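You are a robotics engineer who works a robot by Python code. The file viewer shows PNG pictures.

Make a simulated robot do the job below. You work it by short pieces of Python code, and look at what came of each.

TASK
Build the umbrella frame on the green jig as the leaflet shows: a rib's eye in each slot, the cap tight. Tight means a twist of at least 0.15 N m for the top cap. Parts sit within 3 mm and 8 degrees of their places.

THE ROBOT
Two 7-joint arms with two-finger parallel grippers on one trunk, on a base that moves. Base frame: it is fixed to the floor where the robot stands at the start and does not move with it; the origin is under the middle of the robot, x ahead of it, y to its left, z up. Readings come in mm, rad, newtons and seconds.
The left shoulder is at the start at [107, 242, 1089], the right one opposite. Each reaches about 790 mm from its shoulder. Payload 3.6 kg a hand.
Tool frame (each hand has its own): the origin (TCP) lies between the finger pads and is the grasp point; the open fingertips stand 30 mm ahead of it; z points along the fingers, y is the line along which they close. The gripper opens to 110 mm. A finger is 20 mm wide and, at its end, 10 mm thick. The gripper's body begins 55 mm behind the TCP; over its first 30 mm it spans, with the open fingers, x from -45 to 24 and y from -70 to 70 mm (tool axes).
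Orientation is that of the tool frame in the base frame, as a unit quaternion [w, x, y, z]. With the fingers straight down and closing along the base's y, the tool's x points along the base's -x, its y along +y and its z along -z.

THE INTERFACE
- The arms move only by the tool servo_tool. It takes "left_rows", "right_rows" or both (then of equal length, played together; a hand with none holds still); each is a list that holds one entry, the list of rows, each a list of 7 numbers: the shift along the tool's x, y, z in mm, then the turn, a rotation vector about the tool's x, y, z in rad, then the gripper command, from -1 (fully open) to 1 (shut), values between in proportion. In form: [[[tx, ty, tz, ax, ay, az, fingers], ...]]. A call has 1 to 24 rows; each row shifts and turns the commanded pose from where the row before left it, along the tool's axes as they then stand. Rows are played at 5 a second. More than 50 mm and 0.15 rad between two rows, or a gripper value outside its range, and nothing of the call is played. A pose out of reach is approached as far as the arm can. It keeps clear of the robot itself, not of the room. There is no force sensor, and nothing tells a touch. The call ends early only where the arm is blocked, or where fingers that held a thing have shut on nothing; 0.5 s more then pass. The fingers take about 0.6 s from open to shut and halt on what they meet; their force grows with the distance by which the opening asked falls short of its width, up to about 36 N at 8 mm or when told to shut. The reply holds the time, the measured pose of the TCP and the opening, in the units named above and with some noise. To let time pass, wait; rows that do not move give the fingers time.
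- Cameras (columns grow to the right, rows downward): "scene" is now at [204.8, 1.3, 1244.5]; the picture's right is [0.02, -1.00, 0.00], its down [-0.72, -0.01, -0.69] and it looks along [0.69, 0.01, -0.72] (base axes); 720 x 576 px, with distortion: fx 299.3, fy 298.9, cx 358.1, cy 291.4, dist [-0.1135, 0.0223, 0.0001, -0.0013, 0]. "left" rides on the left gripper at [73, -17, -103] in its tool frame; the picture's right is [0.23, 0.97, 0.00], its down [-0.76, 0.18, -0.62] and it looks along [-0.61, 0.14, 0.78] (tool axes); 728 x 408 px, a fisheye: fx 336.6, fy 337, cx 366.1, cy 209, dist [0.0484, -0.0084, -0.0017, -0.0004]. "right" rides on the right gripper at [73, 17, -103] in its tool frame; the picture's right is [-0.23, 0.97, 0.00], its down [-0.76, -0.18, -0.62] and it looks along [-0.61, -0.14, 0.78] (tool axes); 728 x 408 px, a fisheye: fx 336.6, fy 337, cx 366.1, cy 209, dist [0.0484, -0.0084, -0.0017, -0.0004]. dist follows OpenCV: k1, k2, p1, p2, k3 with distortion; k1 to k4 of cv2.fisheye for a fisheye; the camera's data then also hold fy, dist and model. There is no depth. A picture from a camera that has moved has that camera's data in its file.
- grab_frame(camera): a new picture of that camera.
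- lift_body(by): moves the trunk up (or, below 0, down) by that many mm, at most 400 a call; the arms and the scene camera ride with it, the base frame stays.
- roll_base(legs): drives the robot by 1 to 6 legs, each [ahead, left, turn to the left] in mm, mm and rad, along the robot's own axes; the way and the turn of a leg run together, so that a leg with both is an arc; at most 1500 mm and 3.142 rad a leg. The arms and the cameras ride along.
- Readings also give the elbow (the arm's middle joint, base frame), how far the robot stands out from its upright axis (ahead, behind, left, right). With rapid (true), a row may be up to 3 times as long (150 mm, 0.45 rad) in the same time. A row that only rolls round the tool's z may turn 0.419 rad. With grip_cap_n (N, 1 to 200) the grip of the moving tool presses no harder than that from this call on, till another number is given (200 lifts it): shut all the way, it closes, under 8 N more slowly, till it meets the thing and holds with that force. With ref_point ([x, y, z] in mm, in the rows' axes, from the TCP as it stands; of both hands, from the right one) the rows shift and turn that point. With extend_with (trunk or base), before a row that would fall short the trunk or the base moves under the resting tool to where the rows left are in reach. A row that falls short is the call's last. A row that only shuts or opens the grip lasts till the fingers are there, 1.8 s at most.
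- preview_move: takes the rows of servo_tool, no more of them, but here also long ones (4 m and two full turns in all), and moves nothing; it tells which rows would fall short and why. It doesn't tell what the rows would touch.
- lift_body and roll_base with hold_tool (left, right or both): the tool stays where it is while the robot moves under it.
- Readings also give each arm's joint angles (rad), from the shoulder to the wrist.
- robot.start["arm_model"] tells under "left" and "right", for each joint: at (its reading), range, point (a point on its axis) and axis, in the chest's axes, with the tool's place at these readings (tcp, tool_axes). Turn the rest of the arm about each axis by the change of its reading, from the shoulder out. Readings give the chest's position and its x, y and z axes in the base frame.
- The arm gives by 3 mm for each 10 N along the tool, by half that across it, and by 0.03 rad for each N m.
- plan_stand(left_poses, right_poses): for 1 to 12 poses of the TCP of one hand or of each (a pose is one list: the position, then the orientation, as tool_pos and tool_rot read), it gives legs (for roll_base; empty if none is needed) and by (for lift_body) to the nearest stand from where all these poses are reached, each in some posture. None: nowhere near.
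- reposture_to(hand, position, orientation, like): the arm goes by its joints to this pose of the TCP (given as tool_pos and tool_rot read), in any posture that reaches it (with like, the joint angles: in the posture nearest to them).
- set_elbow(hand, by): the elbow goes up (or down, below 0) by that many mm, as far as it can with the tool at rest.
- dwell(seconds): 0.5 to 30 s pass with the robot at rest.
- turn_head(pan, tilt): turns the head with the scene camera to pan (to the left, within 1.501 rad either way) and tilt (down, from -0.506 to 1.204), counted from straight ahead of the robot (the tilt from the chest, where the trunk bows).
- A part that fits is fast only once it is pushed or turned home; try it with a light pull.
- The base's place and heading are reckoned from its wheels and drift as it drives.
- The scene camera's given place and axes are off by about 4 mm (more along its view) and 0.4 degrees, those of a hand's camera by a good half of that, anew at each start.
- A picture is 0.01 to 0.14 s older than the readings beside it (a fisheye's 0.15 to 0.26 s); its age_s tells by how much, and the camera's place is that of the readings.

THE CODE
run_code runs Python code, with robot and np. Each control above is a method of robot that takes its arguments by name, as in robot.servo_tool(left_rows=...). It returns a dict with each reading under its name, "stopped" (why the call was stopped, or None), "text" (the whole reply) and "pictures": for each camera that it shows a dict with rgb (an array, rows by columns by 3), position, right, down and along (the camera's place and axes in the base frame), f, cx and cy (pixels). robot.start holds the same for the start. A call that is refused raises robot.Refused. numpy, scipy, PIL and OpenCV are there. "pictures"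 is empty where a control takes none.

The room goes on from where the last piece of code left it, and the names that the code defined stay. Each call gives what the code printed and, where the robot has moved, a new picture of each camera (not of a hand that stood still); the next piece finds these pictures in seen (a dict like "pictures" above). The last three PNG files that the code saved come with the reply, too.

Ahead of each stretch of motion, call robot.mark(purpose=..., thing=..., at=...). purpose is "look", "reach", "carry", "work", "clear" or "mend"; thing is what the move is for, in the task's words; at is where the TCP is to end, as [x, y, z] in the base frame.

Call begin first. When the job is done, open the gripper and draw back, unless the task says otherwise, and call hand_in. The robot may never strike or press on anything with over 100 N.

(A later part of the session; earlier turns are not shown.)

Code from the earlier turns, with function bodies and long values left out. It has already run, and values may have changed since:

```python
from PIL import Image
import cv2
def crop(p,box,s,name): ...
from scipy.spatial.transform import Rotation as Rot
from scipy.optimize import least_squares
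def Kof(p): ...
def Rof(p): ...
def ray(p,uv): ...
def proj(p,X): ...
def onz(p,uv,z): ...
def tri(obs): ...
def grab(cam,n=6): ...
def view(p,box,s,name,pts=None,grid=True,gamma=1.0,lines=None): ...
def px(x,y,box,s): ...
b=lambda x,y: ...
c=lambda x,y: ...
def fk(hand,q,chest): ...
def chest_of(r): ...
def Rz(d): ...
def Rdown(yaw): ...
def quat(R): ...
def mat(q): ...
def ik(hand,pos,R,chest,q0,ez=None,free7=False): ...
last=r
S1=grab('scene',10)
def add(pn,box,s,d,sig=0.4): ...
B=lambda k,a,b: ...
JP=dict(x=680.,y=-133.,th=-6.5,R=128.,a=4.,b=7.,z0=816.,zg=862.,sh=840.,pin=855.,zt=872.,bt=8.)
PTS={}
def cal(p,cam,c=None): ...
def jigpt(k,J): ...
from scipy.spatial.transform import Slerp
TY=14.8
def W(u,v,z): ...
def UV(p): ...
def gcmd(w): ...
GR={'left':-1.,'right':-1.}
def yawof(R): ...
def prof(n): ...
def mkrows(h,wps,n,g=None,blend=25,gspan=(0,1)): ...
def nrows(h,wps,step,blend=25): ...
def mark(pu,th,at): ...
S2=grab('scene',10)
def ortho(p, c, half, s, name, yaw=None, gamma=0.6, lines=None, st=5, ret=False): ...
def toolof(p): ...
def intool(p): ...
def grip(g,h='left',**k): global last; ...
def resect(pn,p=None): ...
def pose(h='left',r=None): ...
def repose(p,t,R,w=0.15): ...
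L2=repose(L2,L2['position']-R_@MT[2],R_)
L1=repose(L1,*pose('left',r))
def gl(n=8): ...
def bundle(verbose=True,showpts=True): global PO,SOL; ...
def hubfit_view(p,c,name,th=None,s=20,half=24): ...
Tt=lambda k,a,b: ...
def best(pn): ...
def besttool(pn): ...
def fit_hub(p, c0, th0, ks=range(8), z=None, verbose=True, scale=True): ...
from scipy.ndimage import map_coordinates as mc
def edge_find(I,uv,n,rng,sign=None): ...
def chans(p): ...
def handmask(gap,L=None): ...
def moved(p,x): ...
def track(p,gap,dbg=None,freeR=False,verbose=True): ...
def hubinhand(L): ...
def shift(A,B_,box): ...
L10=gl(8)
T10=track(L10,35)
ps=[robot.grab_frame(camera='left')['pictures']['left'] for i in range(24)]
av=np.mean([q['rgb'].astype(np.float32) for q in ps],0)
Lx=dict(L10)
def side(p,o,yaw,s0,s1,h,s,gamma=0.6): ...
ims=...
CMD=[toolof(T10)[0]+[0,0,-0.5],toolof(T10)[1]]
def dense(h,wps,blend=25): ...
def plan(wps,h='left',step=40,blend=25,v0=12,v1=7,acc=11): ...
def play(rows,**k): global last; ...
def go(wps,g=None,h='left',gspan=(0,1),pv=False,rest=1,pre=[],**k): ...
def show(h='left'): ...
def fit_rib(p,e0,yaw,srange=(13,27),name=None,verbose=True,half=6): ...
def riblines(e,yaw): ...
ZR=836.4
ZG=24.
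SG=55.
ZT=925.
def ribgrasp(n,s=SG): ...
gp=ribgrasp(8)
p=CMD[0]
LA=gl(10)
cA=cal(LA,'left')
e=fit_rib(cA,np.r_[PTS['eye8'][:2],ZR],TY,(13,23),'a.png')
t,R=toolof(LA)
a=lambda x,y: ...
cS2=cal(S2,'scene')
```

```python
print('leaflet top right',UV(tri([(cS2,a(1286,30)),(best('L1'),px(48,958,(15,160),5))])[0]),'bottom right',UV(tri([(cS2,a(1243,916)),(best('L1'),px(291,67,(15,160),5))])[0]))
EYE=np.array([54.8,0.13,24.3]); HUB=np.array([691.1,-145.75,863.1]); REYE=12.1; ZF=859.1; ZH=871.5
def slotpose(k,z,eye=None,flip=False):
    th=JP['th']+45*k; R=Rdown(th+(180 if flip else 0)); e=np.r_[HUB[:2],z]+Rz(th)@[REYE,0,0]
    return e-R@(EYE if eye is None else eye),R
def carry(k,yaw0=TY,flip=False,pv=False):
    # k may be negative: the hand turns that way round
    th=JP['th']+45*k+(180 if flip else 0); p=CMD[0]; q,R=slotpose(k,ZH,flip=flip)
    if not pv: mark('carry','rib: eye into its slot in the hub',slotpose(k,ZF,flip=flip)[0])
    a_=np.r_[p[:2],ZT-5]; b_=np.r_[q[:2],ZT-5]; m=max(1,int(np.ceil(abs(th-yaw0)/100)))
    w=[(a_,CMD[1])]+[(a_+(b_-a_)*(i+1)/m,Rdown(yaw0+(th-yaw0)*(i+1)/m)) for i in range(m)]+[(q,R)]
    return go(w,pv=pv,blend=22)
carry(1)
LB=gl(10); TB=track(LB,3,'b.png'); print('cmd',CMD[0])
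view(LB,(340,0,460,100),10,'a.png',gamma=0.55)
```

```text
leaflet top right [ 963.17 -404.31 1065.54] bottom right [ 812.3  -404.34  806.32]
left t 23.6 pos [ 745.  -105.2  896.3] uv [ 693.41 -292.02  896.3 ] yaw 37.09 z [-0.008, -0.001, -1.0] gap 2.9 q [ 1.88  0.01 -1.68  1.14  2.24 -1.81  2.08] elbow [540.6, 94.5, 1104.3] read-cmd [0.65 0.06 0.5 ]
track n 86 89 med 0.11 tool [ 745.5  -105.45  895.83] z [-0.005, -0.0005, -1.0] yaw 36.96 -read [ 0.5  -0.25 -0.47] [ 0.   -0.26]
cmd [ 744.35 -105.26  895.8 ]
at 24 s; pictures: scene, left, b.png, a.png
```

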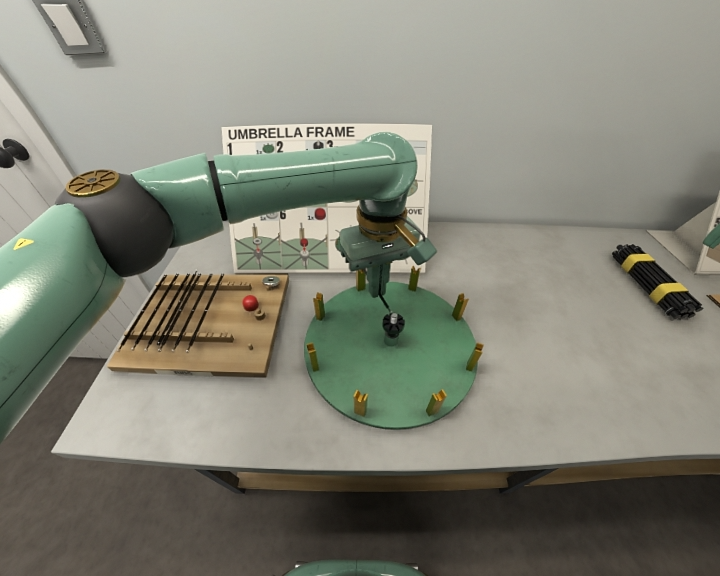

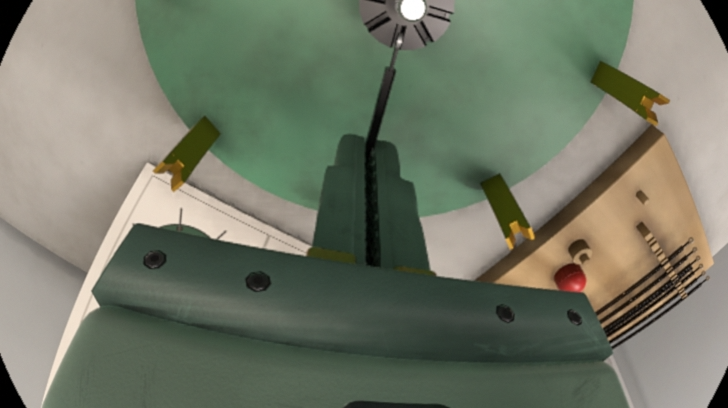

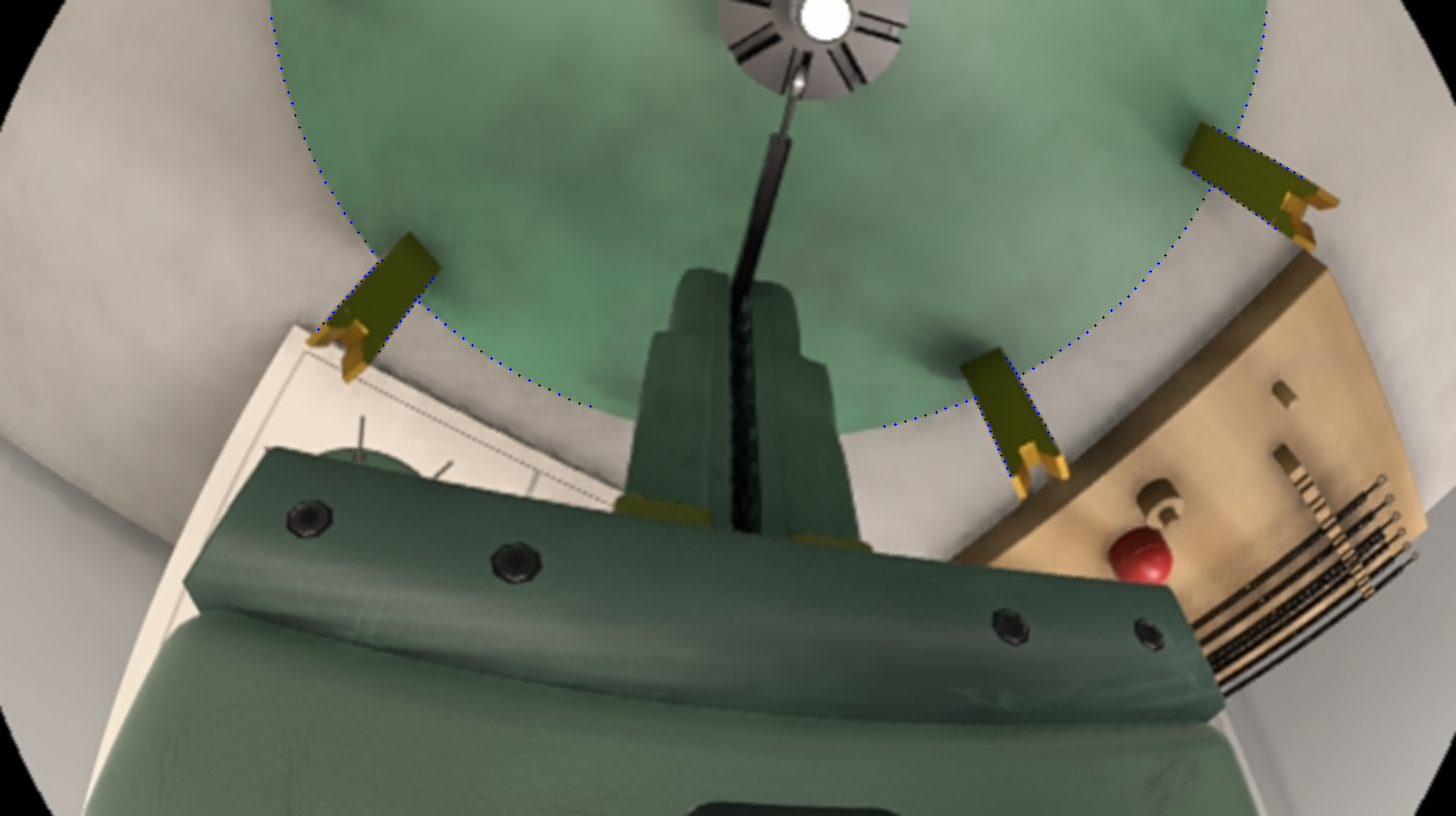

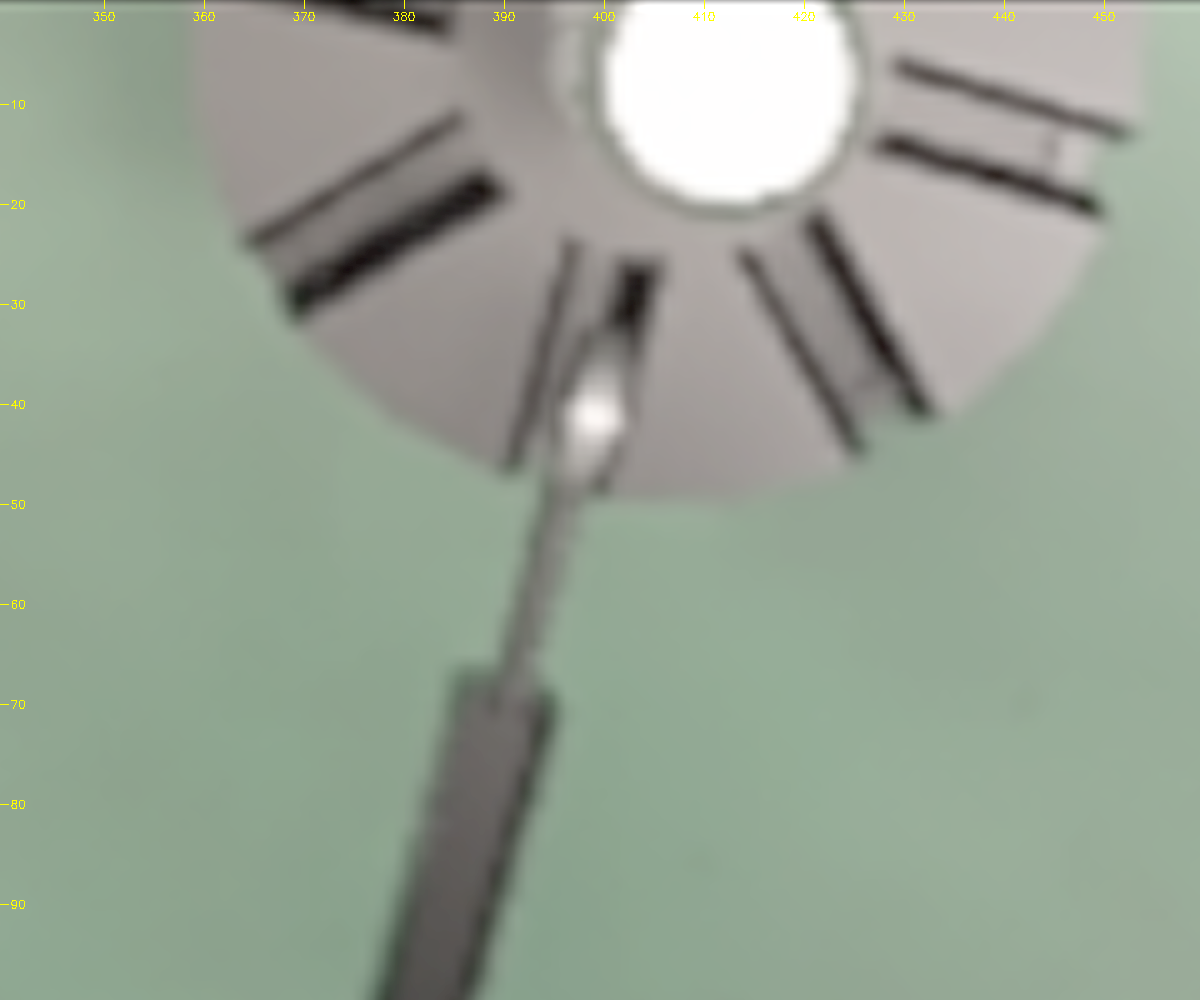

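```python
def hub_rim(p,c0,r0=17.6,verbose=True):
    G,_,_,im=chans(p); a=np.radians(np.arange(0,360,1.5)); a=a[np.abs((np.degrees(a)-JP['th'])%45-22.5)<11]; e=np.c_[np.cos(a),np.sin(a),0*a]; c=np.array(c0,float); r_=r0
    for it in range(3):
        X=c+e*r_; uv=proj(p,X); n=proj(p,X+e*0.3)-uv; n/=np.linalg.norm(n,axis=1)[:,None]
        o,gm,ok=edge_find(-G,uv,n,4); ok&=(uv[:,1]>2)&(gm>4)&(((p['position']-X)*e).sum(1)<4)
        Y=onz(p,(uv+o[:,None]*n)[ok],c[2])
        s=least_squares(lambda x:np.r_[(np.linalg.norm(Y[:,:2]-x[:2],axis=1)-x[2])/0.1,(x[2]-r0)/0.1],np.r_[c[:2],r_],loss='cauchy'); c[:2]=s.x[:2]; r_=s.x[2]
    if verbose: print('hub rim',c,'r %.2f n %d med %.2f'%(r_,ok.sum(),np.median(np.abs(s.fun))*0.1))
    return c
def hublines(c,th=None):
    th=JP['th'] if th is None else th
    return [[c+Rz(th+45*k)@[r_,w,0] for r_,w in ((17.4,1.9),(8.25,1.9),(8.25,-1.9),(17.4,-1.9))] for k in range(8)]+[[c+Rz(a_)@[17.6,0,0] for a_ in range(0,361,5)]]
def look_slot(k,name='a.png',n=8):
    global LB,TB
    LB=gl(n); TB=track(LB,max(3,last['left_finger_gap'])); c_=cal(TB,'left'); t,R=toolof(TB); th=JP['th']+45*k
    c=hub_rim(c_,HUB); e0=t+R@EYE; e=fit_rib(c_,e0,yawof(R),(13,26),verbose=False)
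    print('eye in tool',R.T@(e-t),'eye rel hub (r,t,z)',Rz(th).T@(e-c),'z %.2f'%e[2],'by grasp',Rz(th).T@(e0-c),'yaw err %.2f'%((yawof(R)-th+180)%360-180),'actual-cmd',t-CMD[0])
    ortho(c_,c+Rz(th)@[13,0,0],(20,21),22,name,yaw=th+90,lines=hublines(c)+riblines(np.r_[e[:2],c[2]],yawof(R)),st=100)
    return c,e,t,R
c,e,t,R=look_slot(1)
```

```text
track n 86 89 med 0.10 tool [ 745.5  -105.45  895.83] z [-0.005, -0.0005, -1.0] yaw 36.95 -read [ 0.5  -0.25 -0.47] [ 0.   -0.26]
hub rim [ 690.65 -145.69  863.1 ] r 18.17 n 65 med 0.05
eye in tool [54.73  0.2  24.3 ] eye rel hub (r,t,z) [13.18 -0.64  8.66] z 871.76 by grasp [13.11 -0.72  8.66] yaw err -0.40 actual-cmd [ 1.14 -0.19  0.03]
at 24 s; pictures: a.png
```

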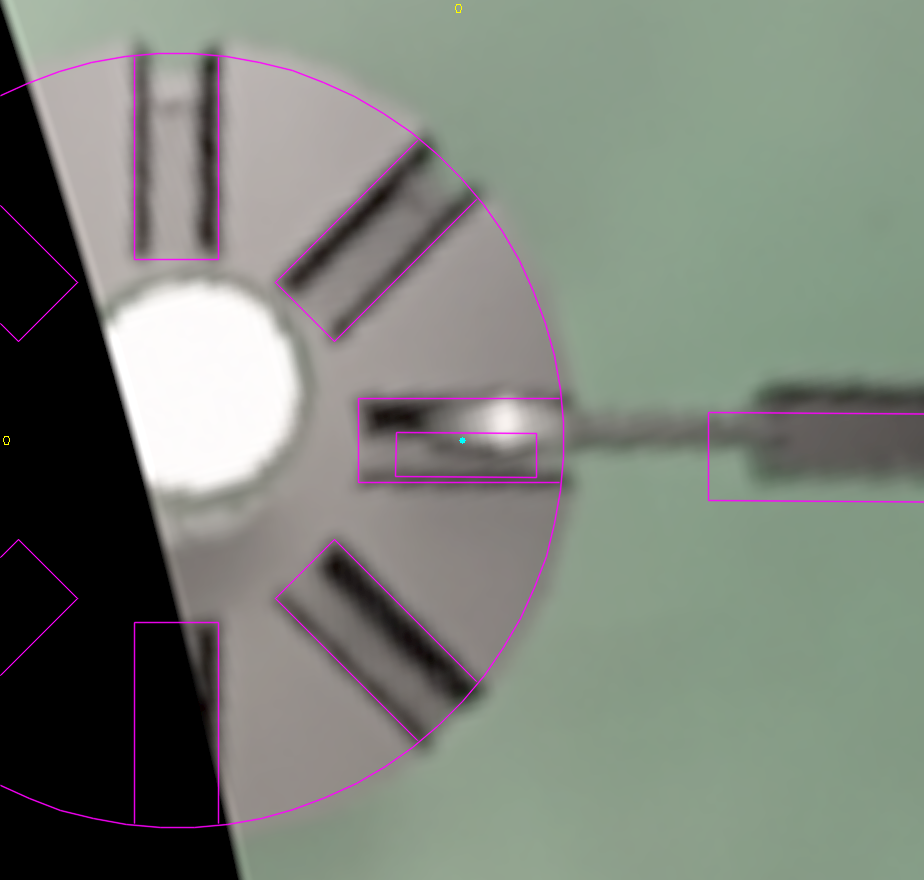

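```python
def lower(k,c,e,t,R,zf=ZF-0.4,flip=False):
    th=JP['th']+45*k; Rd=Rdown(th+(180 if flip else 0)); ei=R.T@(e-t)
    w=Rot.from_matrix(Rd@R.T).as_rotvec()*[0.6,0.6,1]; dR=Rot.from_rotvec(w).as_matrix()
    td=np.r_[c[:2],zf]+Rz(th)@[REYE,0,0]-dR@R@ei
    q=CMD[0]+td-t; Rq=dR@CMD[1]
    go([(np.r_[q[:2],CMD[0][2]-3.5],Rq),(q,Rq)],step=4,blend=1,v0=7,v1=4)
lower(1,c,e,t,R)
def hub_rim_(p,c0): return hub_rim(p,c0,18.1)
hub_rim.__defaults__=(18.1,True)
c,e,t,R=look_slot(1)
SB=grab('scene',6); view(SB,(335,245,435,350),9,'c.png',gamma=0.6)
```

```text
left t 24.6 pos [ 742.4 -103.2  883.2] uv [ 691.41 -289.42  883.2 ] yaw 37.56 z [0.004, -0.001, -1.0] gap 2.9 q [ 1.86  0.02 -1.69  1.16  2.2  -1.78  2.1 ] elbow [537.3, 99.5, 1099.4] read-cmd [-0.4   1.9   0.32]
track n 90 90 med 0.12 tool [ 742.82 -105.81  884.36] z [0.0055, 0.0009, -1.0] yaw 37.59 -read [ 0.42 -2.61  1.16] [-0.   -0.29]
hub rim [ 690.46 -145.57  863.1 ] r 18.21 n 72 med 0.04
eye in tool [54.79  0.28 24.3 ] eye rel hub (r,t,z) [11.08 -0.17 -3.31] z 859.79 by grasp [11.06 -0.32 -3.31] yaw err 0.23 actual-cmd [ 0.02 -0.72  1.49]
at 25 s; pictures: scene, left, a.png, c.png
```

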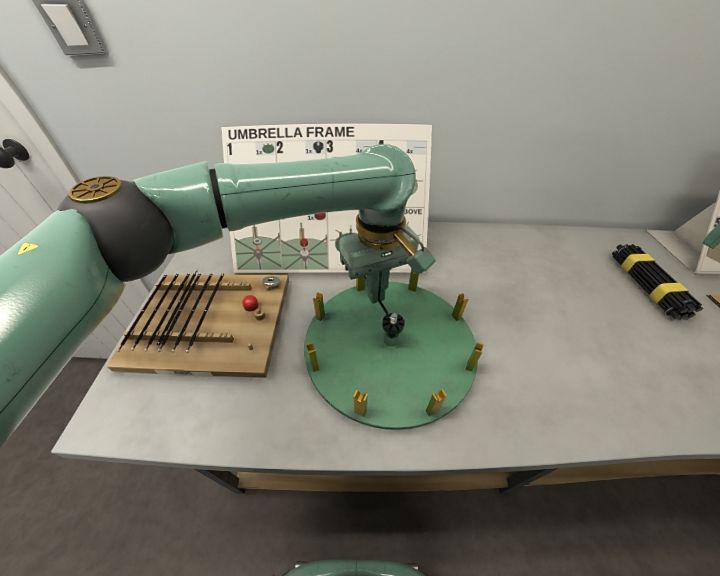

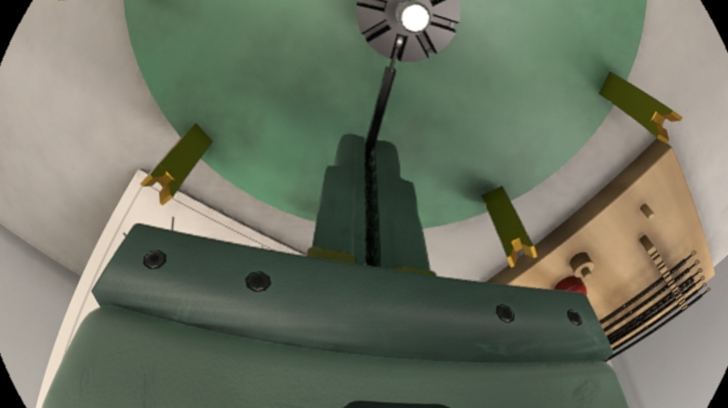

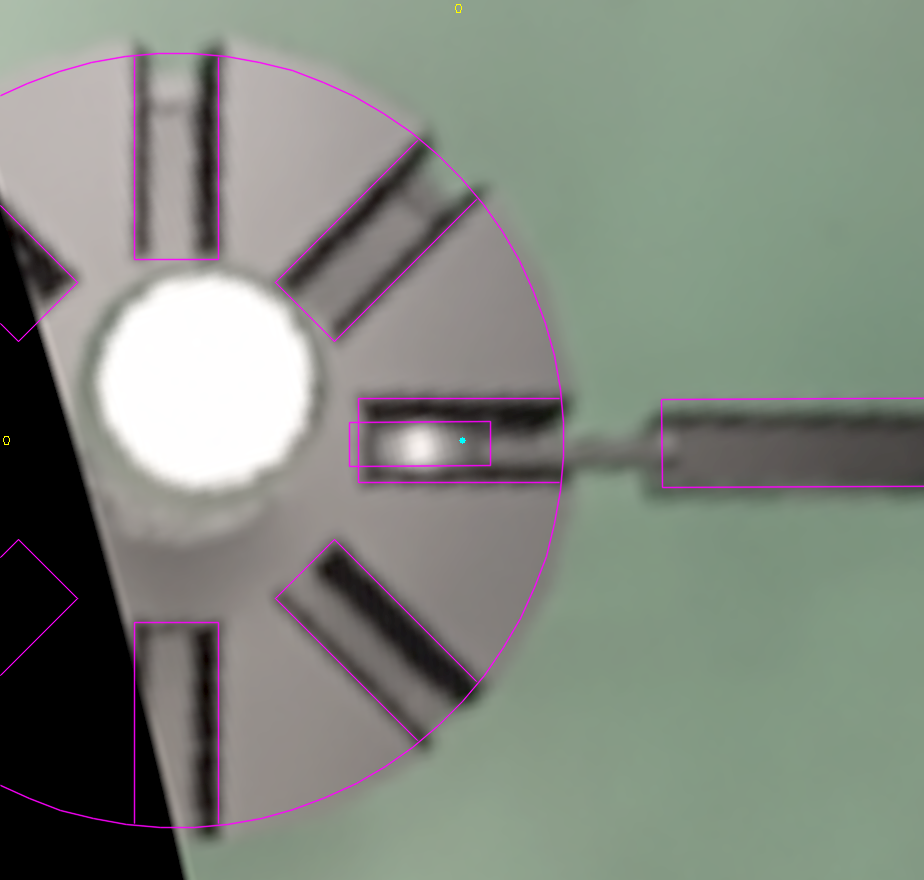

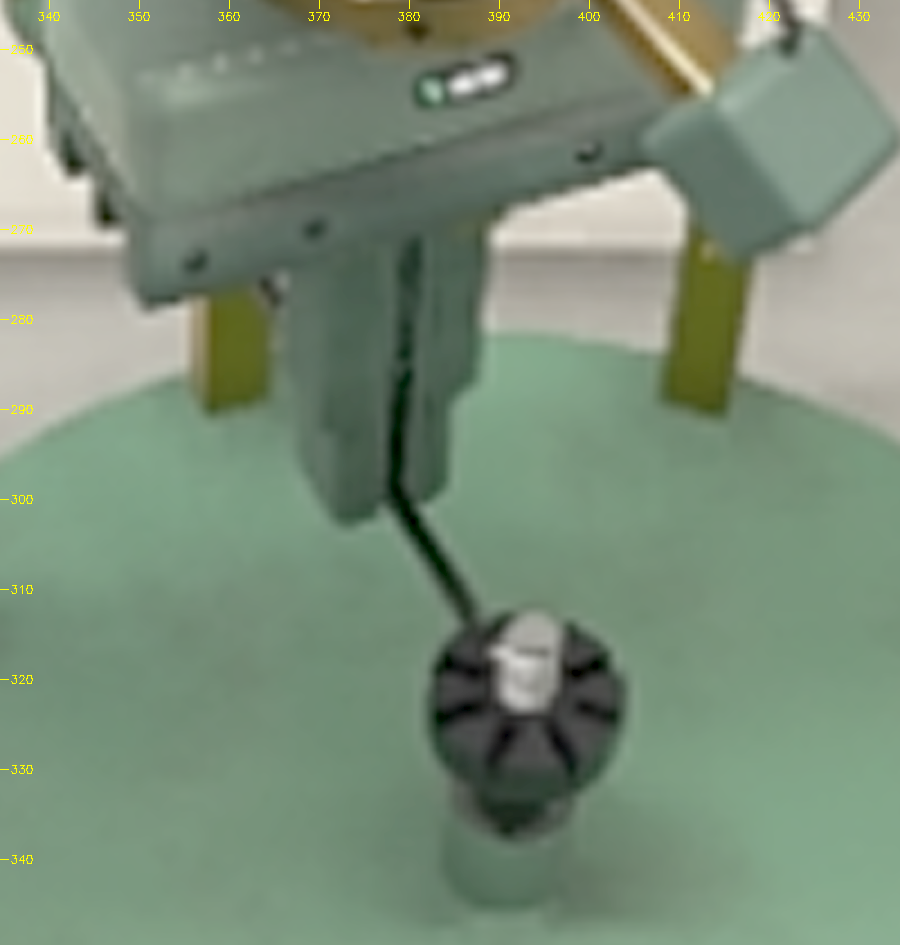

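```python
mark('clear','rib',np.r_[CMD[0][:2],ZT])
play({'left':[[-0.5,0,0,0,0,0,gcmd(15)],[0,0,0,0,0,0,gcmd(15)]]}); show()
c,e,t,R=look_slot(1)
```

```text
left t 25.4 pos [ 743.7 -103.3  882.7] uv [ 692.64 -289.85  882.7 ] yaw 37.81 z [0.004, -0.001, -1.0] gap 14.7 q [ 1.86  0.02 -1.69  1.16  2.2  -1.78  2.09] elbow [538.4, 100.8, 1099.1] read-cmd [ 0.5   1.49 -0.18]
track n 85 90 med 0.12 tool [ 743.21 -104.31  883.05] z [0.0048, 0.0011, -1.0] yaw 37.52 -read [-0.49 -1.01  0.35] [-0.   -0.26]
hub rim [ 690.64 -145.64  863.1 ] r 18.18 n 69 med 0.03
eye in tool [55.14 -0.47 24.3 ] eye rel hub (r,t,z) [11.84  0.27 -4.6 ] z 858.50 by grasp [12.17  0.87 -4.6 ] yaw err 0.17 actual-cmd [0.01 0.48 0.17]
at 25 s; pictures: scene, left, a.png
```

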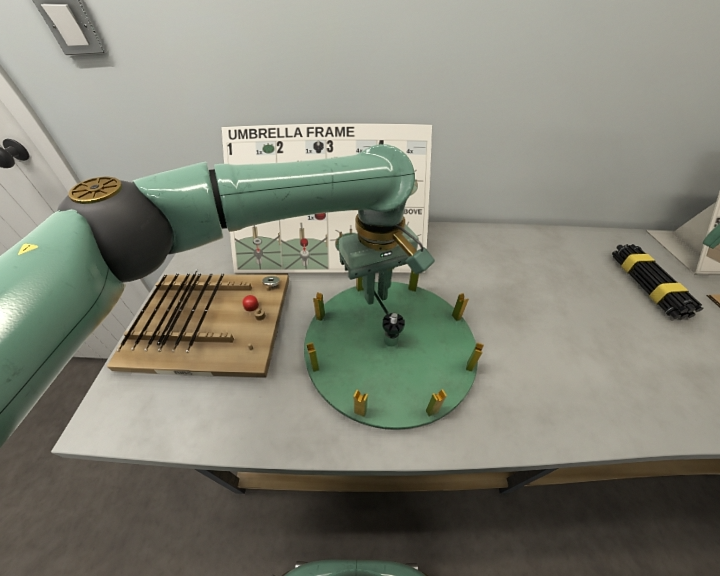

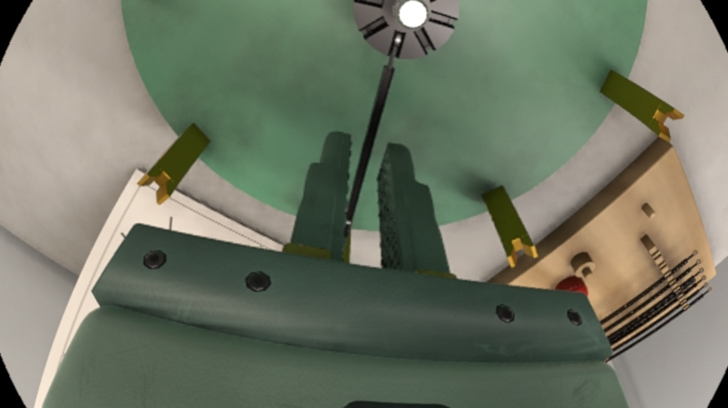

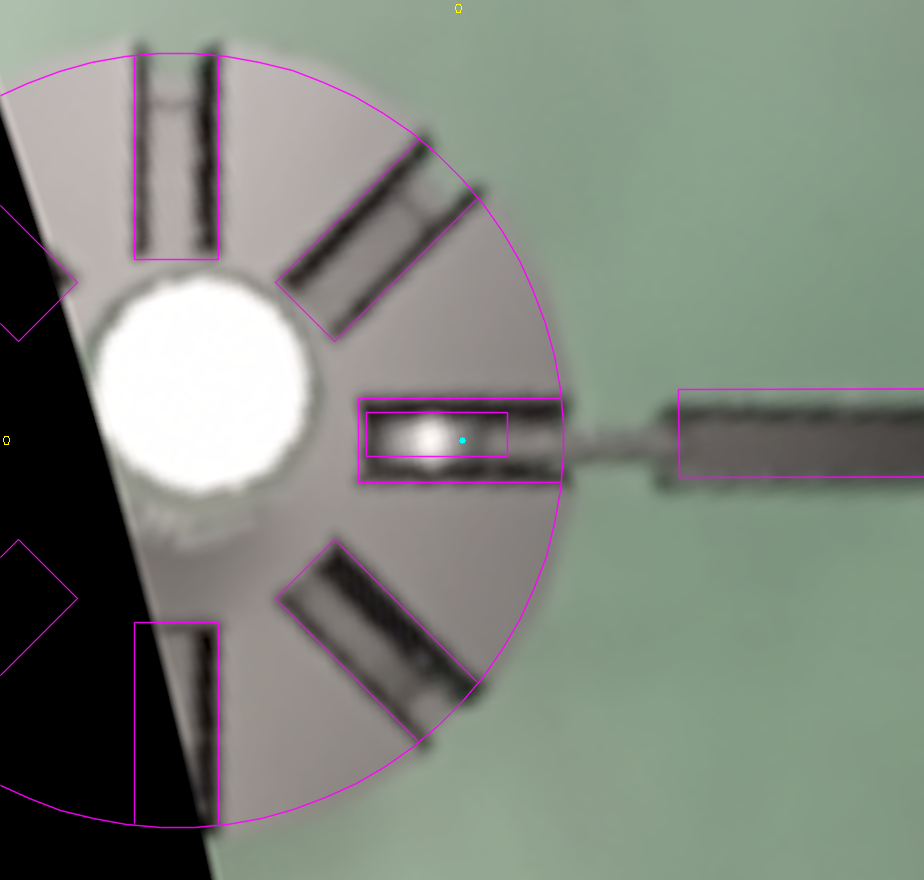

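```python
HUB[:2]=[690.65,-145.67]
def fetch(n,yaw0,s=SG,off=(0,-0.9),pv=False):
    gp=ribgrasp(n,s)+W(off[0],off[1],0); p=CMD[0]
    if not pv: mark('reach','rib',gp)
    a_=np.r_[p[:2],ZT-3]; b_=np.r_[gp[:2],ZT-10]; m=max(1,int(np.ceil(abs(TY-yaw0)/100)))
    w=[(a_,CMD[1])]+[(a_+(b_-a_)*(i+1)/m,Rdown(yaw0+(TY-yaw0)*(i+1)/m)) for i in range(m)]+[(gp,Rdown(TY))]
    return go(w,pv=pv,blend=22)
def look_rib(n,name='a.png'):
    global LA
    LA=gl(8); cA=cal(LA,'left'); t,R=toolof(LA); e=fit_rib(cA,np.r_[PTS['eye%d'%n][:2],ZR],TY,(13,23),name); ei=R.T@(e-t); print('eye in tool',ei); return ei
fetch(6,37.4); ei=look_rib(6)
SB=grab('scene',6); view(SB,(335,245,435,350),9,'c.png',gamma=0.6)
```

```text
left t 28.5 pos [616.4 183.1 861.3] uv [642.72  19.57 861.3 ] yaw 15.06 z [-0.002, -0.002, -1.0] gap 14.7 q [ 1.73  0.96 -1.58  1.84  2.08 -1.82  1.46] elbow [363.2, 326.2, 1073.3] read-cmd [1.16 1.91 0.9 ]
rib eye [562.33 168.09 836.4 ] uv [586.61  18.87 836.4 ] width 3.65 slope 0.43 deg scatter 0.05
eye in tool [55.8  -0.34 24.69]
at 29 s; pictures: scene, left, a.png, c.png
```

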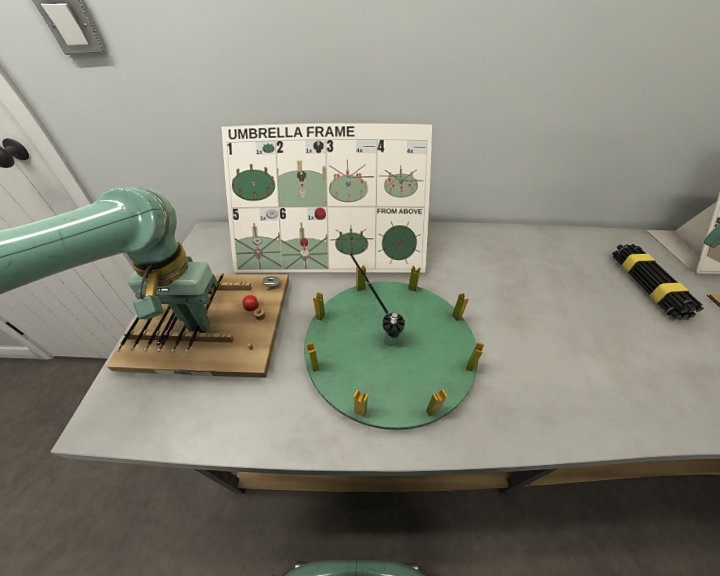

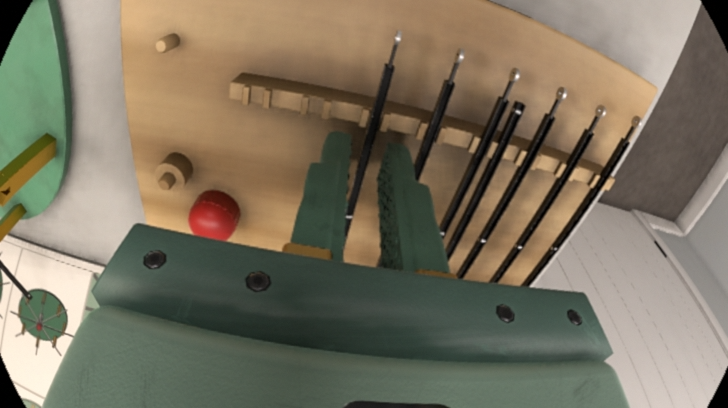

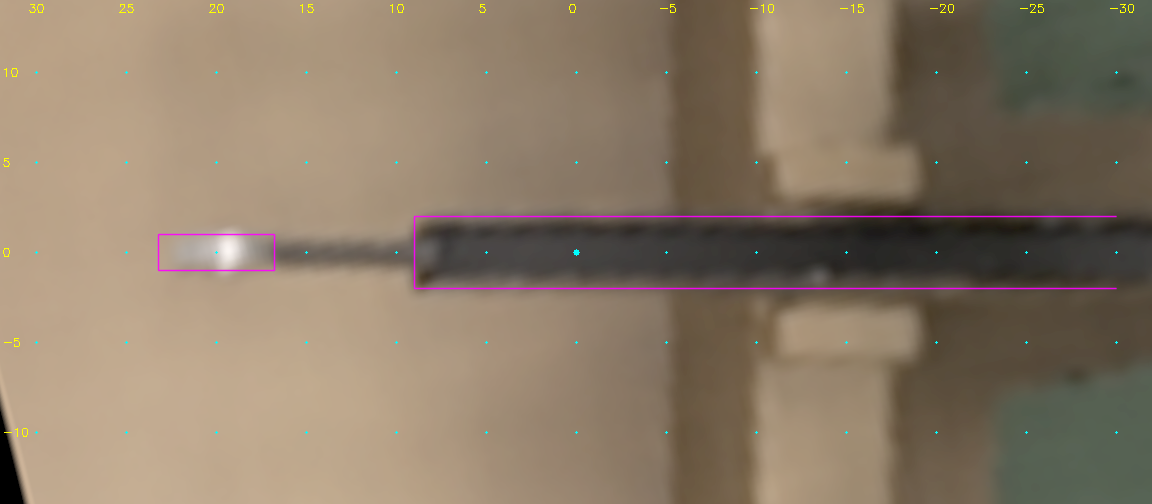

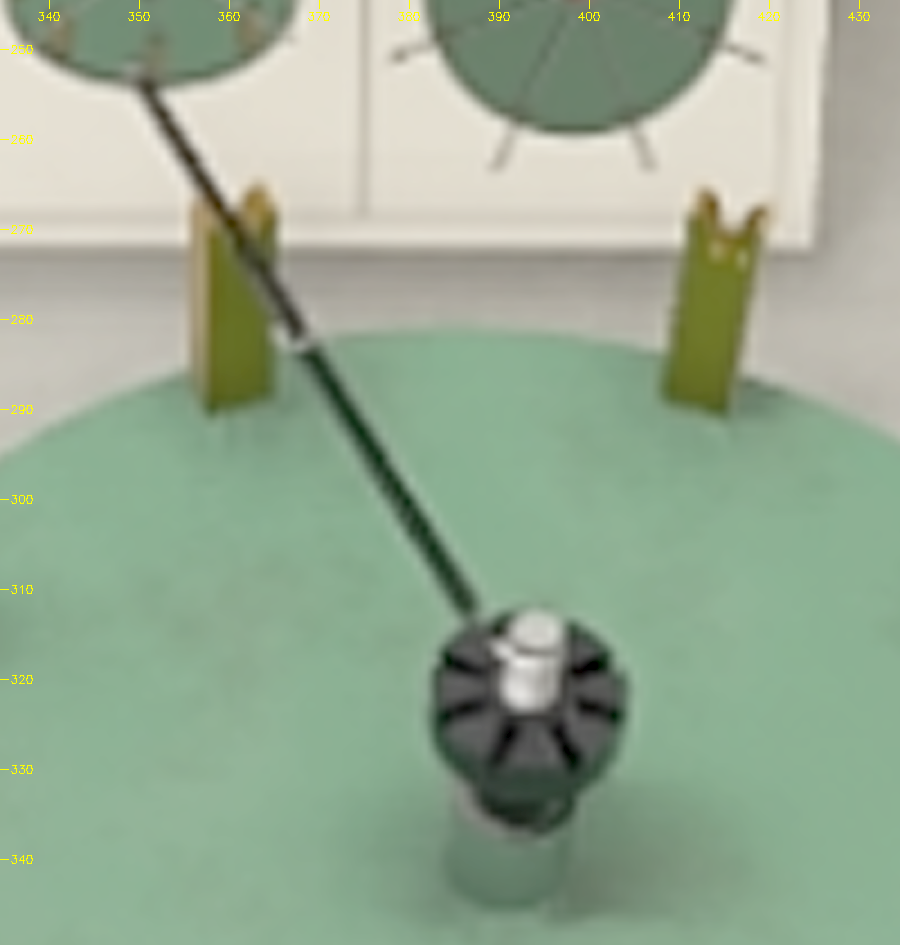

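```python
REF={n:fit_rib(best('L2'),np.r_[PTS['eye%d'%n][:2],ZR],TY,(13,23),half=8,verbose=False) for n in (6,5,3,2)}
grip(1); ei=look_rib(6,None); cA=cal(LA,'left')
for n in (5,3,2):
    e_=fit_rib(cA,REF[n],TY,(13,23),half=8,verbose=False); print(n,UV(e_-REF[n]),UV(e_-cA['position']))
ortho(cA,W(625,70,ZR),(50,40),11,'a.png')
ortho(best('L1'),W(690,70,ZR),(110,40),5,'b.png',st=10);
```

```text
left t 29.1 pos [616.2 183.2 860.2] uv [642.55  19.72 860.2 ] yaw 14.95 z [-0.002, -0.002, -1.0] gap 2.8 q [ 1.73  0.96 -1.58  1.84  2.08 -1.82  1.46] elbow [363.2, 326.2, 1073.3] read-cmd [ 0.96  2.01 -0.2 ]
rib eye [562.54 168.93 836.4 ] uv [587.03  19.62 836.4 ] width 3.80 slope 0.32 deg scatter 0.02
eye in tool [55.16  0.26 23.82]
5 [0.91 1.35 0.  ] [  18.19   42.24 -126.64]
3 [0.54 1.07 0.  ] [  18.2    92.33 -126.64]
2 [0.84 1.12 0.  ] [  18.34  117.47 -126.64]
at 29 s; pictures: scene, left, a.png, b.png
```

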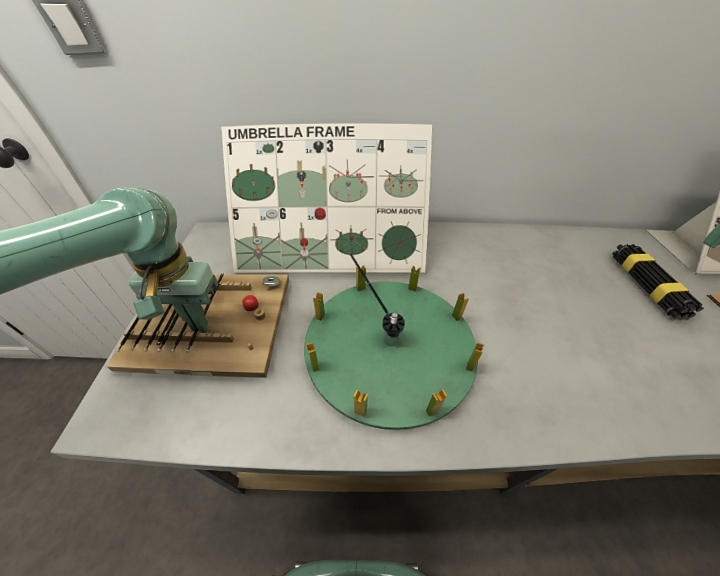

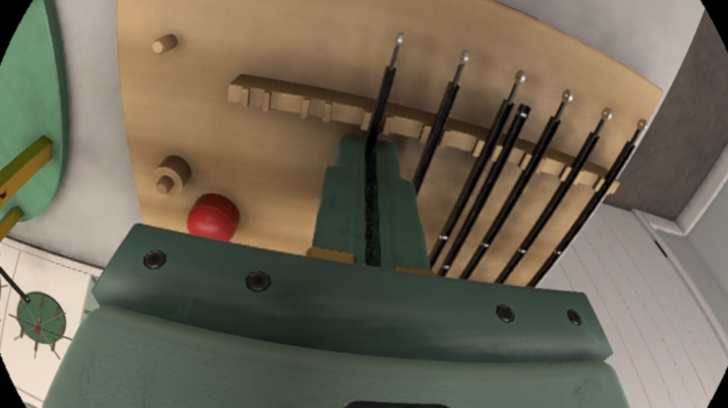

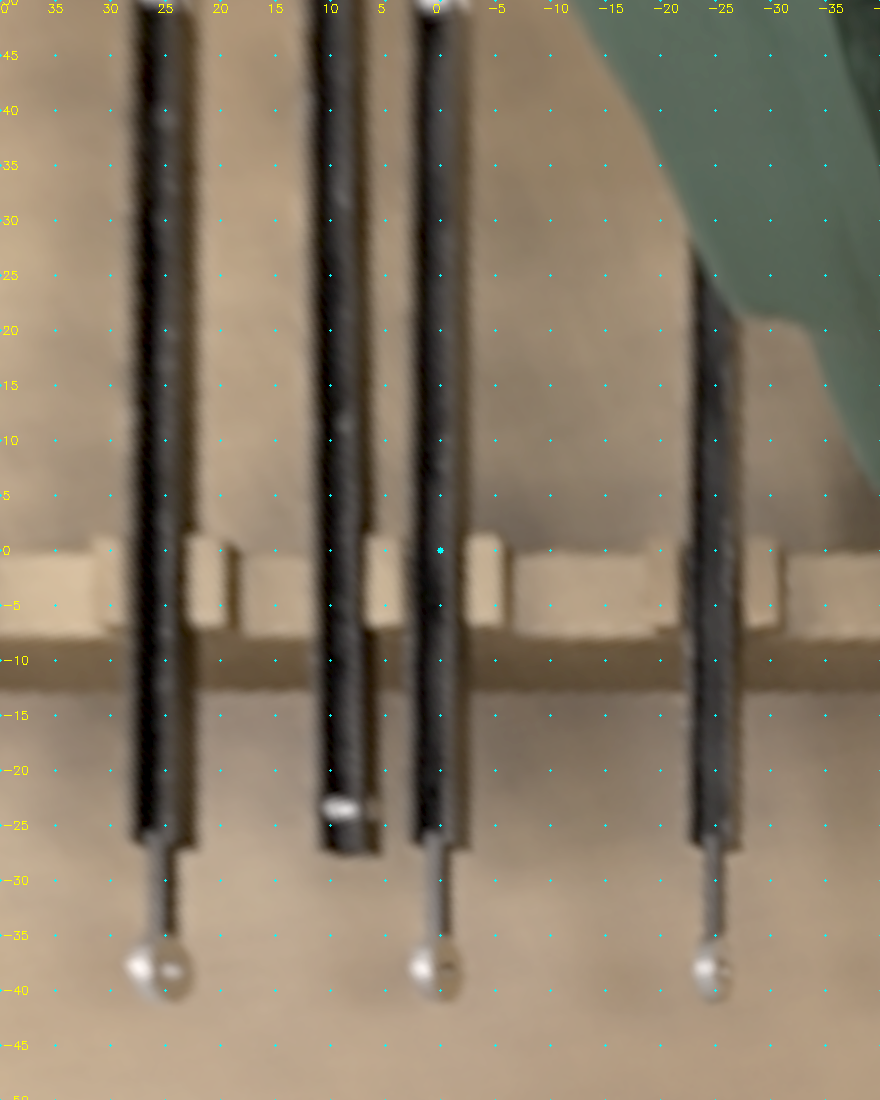

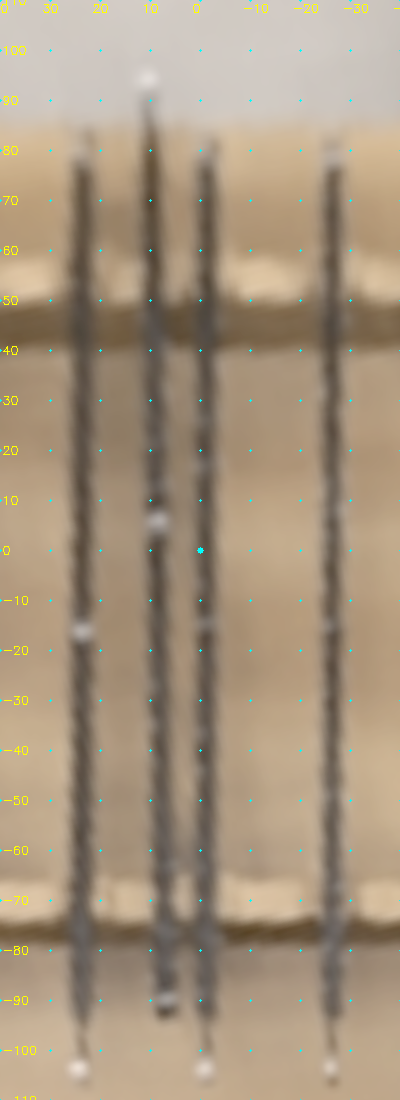

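```python
def carry(k,yaw0=TY,flip=False,pv=False,off=(0,0,0)):
    th=JP['th']+45*k+(180 if flip else 0); p=CMD[0]; q,R=slotpose(k,ZH,flip=flip); q=q+off
    if not pv: mark('carry','rib: eye into its slot in the hub',slotpose(k,ZF,flip=flip)[0])
    a_=np.r_[p[:2],ZT-5]; b_=np.r_[q[:2],ZT-5]; m=max(1,int(np.ceil(abs(th-yaw0)/100)))
    w=[(a_,CMD[1])]+[(a_+(b_-a_)*(i+1)/m,Rdown(yaw0+(th-yaw0)*(i+1)/m)) for i in range(m)]+[(q,R)]
    return go(w,pv=pv,blend=22,rest=2)
EYE=np.array([55.1,0.3,24.2]); ZF=859.6; REYE=12.0
carry(0); c,e,t,R=look_slot(0)
```

```text
left t 32.6 pos [ 756.1 -155.2  894.8] uv [ 691.37 -343.19  894.8 ] yaw -7.57 z [-0.01, -0.001, -1.0] gap 2.8 q [ 1.79 -0.17 -1.54  0.92  2.16 -1.93  1.33] elbow [545.0, 39.3, 1083.2] read-cmd [-1.01 -0.31 -0.9 ]
track n 87 90 med 0.12 tool [ 756.98 -156.23  895.65] z [-0.0055, -0.0025, -1.0] yaw -7.77 -read [ 0.88 -1.03  0.85] [-0.   -0.27]
hub rim [ 690.9 -145.4  863.1] r 18.10 n 68 med 0.03
eye in tool [55.05  0.15 24.2 ] eye rel hub (r,t,z) [11.76 -1.75  8.64] z 871.74 by grasp [11.71 -1.6   8.64] yaw err -0.12 actual-cmd [-0.13 -1.34 -0.05]
at 33 s; pictures: scene, left, a.png
```

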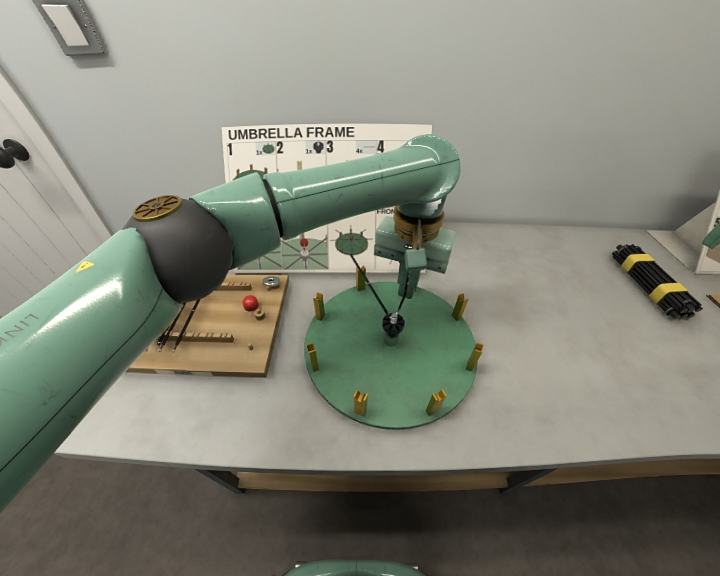

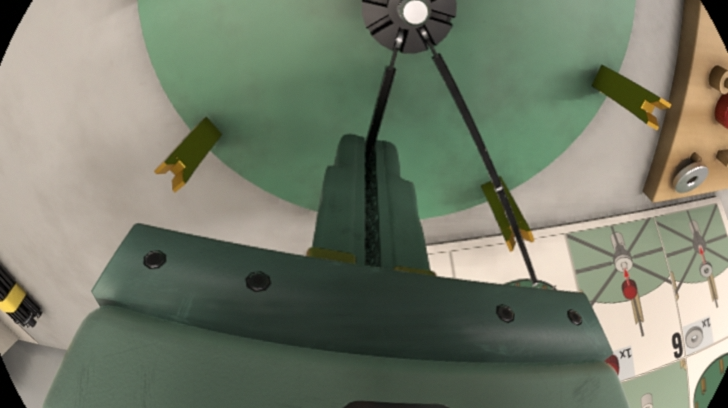

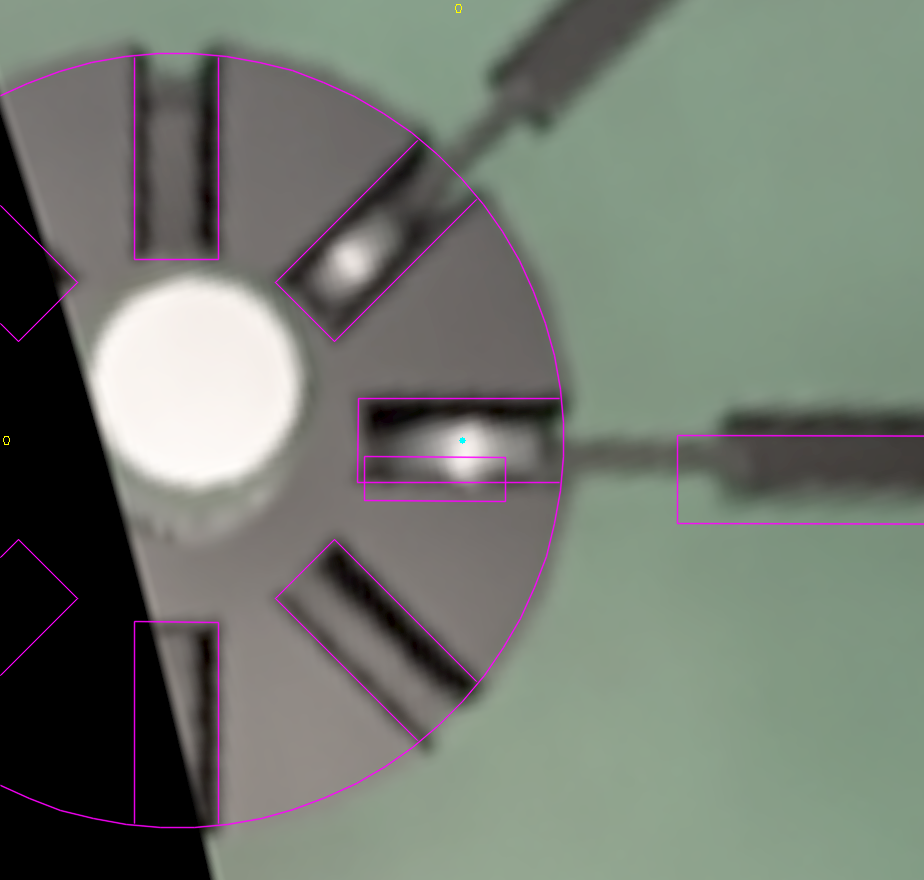

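```python
def lower(k,c,e,t,R,zf=None,flip=False,rest=2,tilt=0.0):
    zf=ZF-0.3 if zf is None else zf
    th=JP['th']+45*k; Rd=Rdown(th+(180 if flip else 0)); ei=R.T@(e-t)
    w=Rot.from_matrix(Rd@R.T).as_rotvec()*[tilt,tilt,0.8]; dR=Rot.from_rotvec(w).as_matrix()
    td=np.r_[c[:2],zf]+Rz(th)@[REYE,0,0]-dR@R@ei
    q=CMD[0]+td-t; Rq=dR@CMD[1]; dz=CMD[0][2]-q[2]
    go([(np.r_[q[:2],CMD[0][2]-min(dz*0.6,max(0.8,e[2]-867.5))],Rq),(q,Rq)],step=4,blend=0.5,v0=6,v1=5,rest=rest)
lower(0,c,e,t,R,866.8,tilt=0.5); c,e,t,R=look_slot(0)
```

```text
left t 33.5 pos [ 759.  -152.5  890.6] uv [ 694.86 -341.32  890.6 ] yaw -7.68 z [0.0, 0.002, -1.0] gap 2.8 q [ 1.78 -0.17 -1.55  0.92  2.15 -1.92  1.32] elbow [541.8, 42.3, 1080.1] read-cmd [ 1.47  0.62 -0.31]
track n 88 90 med 0.10 tool [ 757.9  -153.65  891.12] z [0.0018, 0.001, -1.0] yaw -7.74 -read [-1.1  -1.15  0.52] [-0.   -0.24]
hub rim [ 690.93 -145.53  863.1 ] r 18.14 n 66 med 0.04
eye in tool [55.07  0.18 24.2 ] eye rel hub (r,t,z) [12.42  1.15  3.73] z 866.83 by grasp [12.39  1.28  3.73] yaw err -0.10 actual-cmd [ 0.36 -0.53  0.22]
at 34 s; pictures: scene, left, a.png
```

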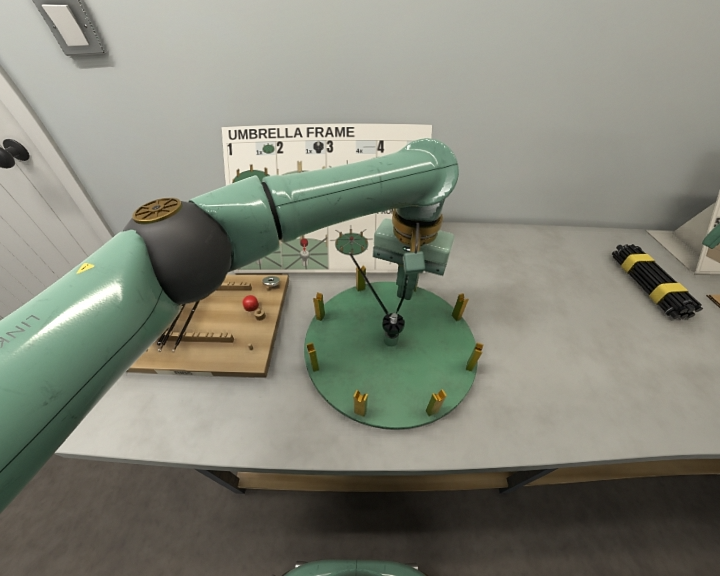

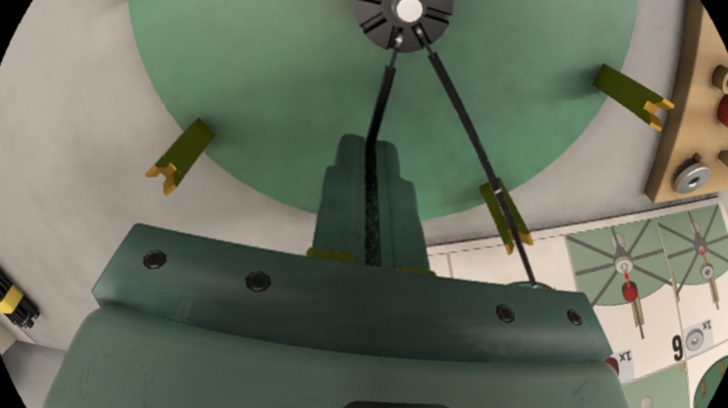

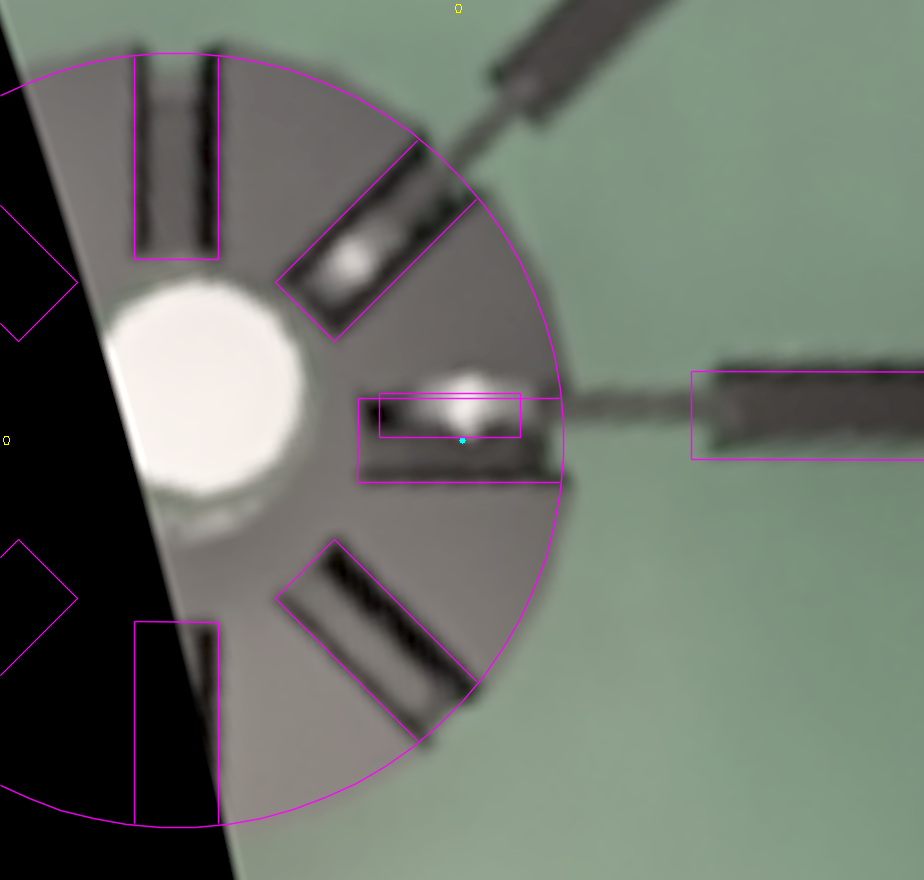

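```python
def lower(k,c,e,t,R,zf=None,flip=False,rest=2,tilt=0.0,gain=0.65):
    zf=ZF-0.3 if zf is None else zf
    th=JP['th']+45*k; Rd=Rdown(th+(180 if flip else 0)); ei=R.T@(e-t)
    w=Rot.from_matrix(Rd@R.T).as_rotvec()*[tilt,tilt,0.6]; dR=Rot.from_rotvec(w).as_matrix()
    ed=np.r_[c[:2],zf]+Rz(th)@[REYE,0,0]; ed[:2]=e[:2]+gain*(ed-e)[:2]
    td=ed-dR@R@ei
    q=CMD[0]+td-t; Rq=dR@CMD[1]; dz=CMD[0][2]-q[2]
    go([(np.r_[q[:2],CMD[0][2]-min(dz*0.6,max(0.4,e[2]-867.5))],Rq),(q,Rq)],step=3.5,blend=0.3,v0=2,v1=5,acc=2,rest=rest)
lower(0,c,e,t,R); c,e,t,R=look_slot(0)
```

```text
left t 34.6 pos [ 759.2 -152.8  883.6] uv [ 694.98 -341.67  883.6 ] yaw -7.68 z [0.002, 0.002, -1.0] gap 2.8 q [ 1.77 -0.17 -1.55  0.92  2.13 -1.9   1.32] elbow [539.7, 40.5, 1078.2] read-cmd [2.03 0.97 0.22]
track n 90 90 med 0.12 tool [ 757.54 -154.24  884.25] z [0.0028, -0.0006, -1.0] yaw -7.75 -read [-1.66 -1.44  0.65] [-0.   -0.27]
hub rim [ 691.28 -145.31  863.1 ] r 18.11 n 69 med 0.04
eye in tool [55.05  0.2  24.2 ] eye rel hub (r,t,z) [11.88  0.26 -3.21] z 859.89 by grasp [11.83  0.36 -3.21] yaw err -0.11 actual-cmd [ 0.37 -0.47  0.87]
at 35 s; pictures: scene, left, a.png
```

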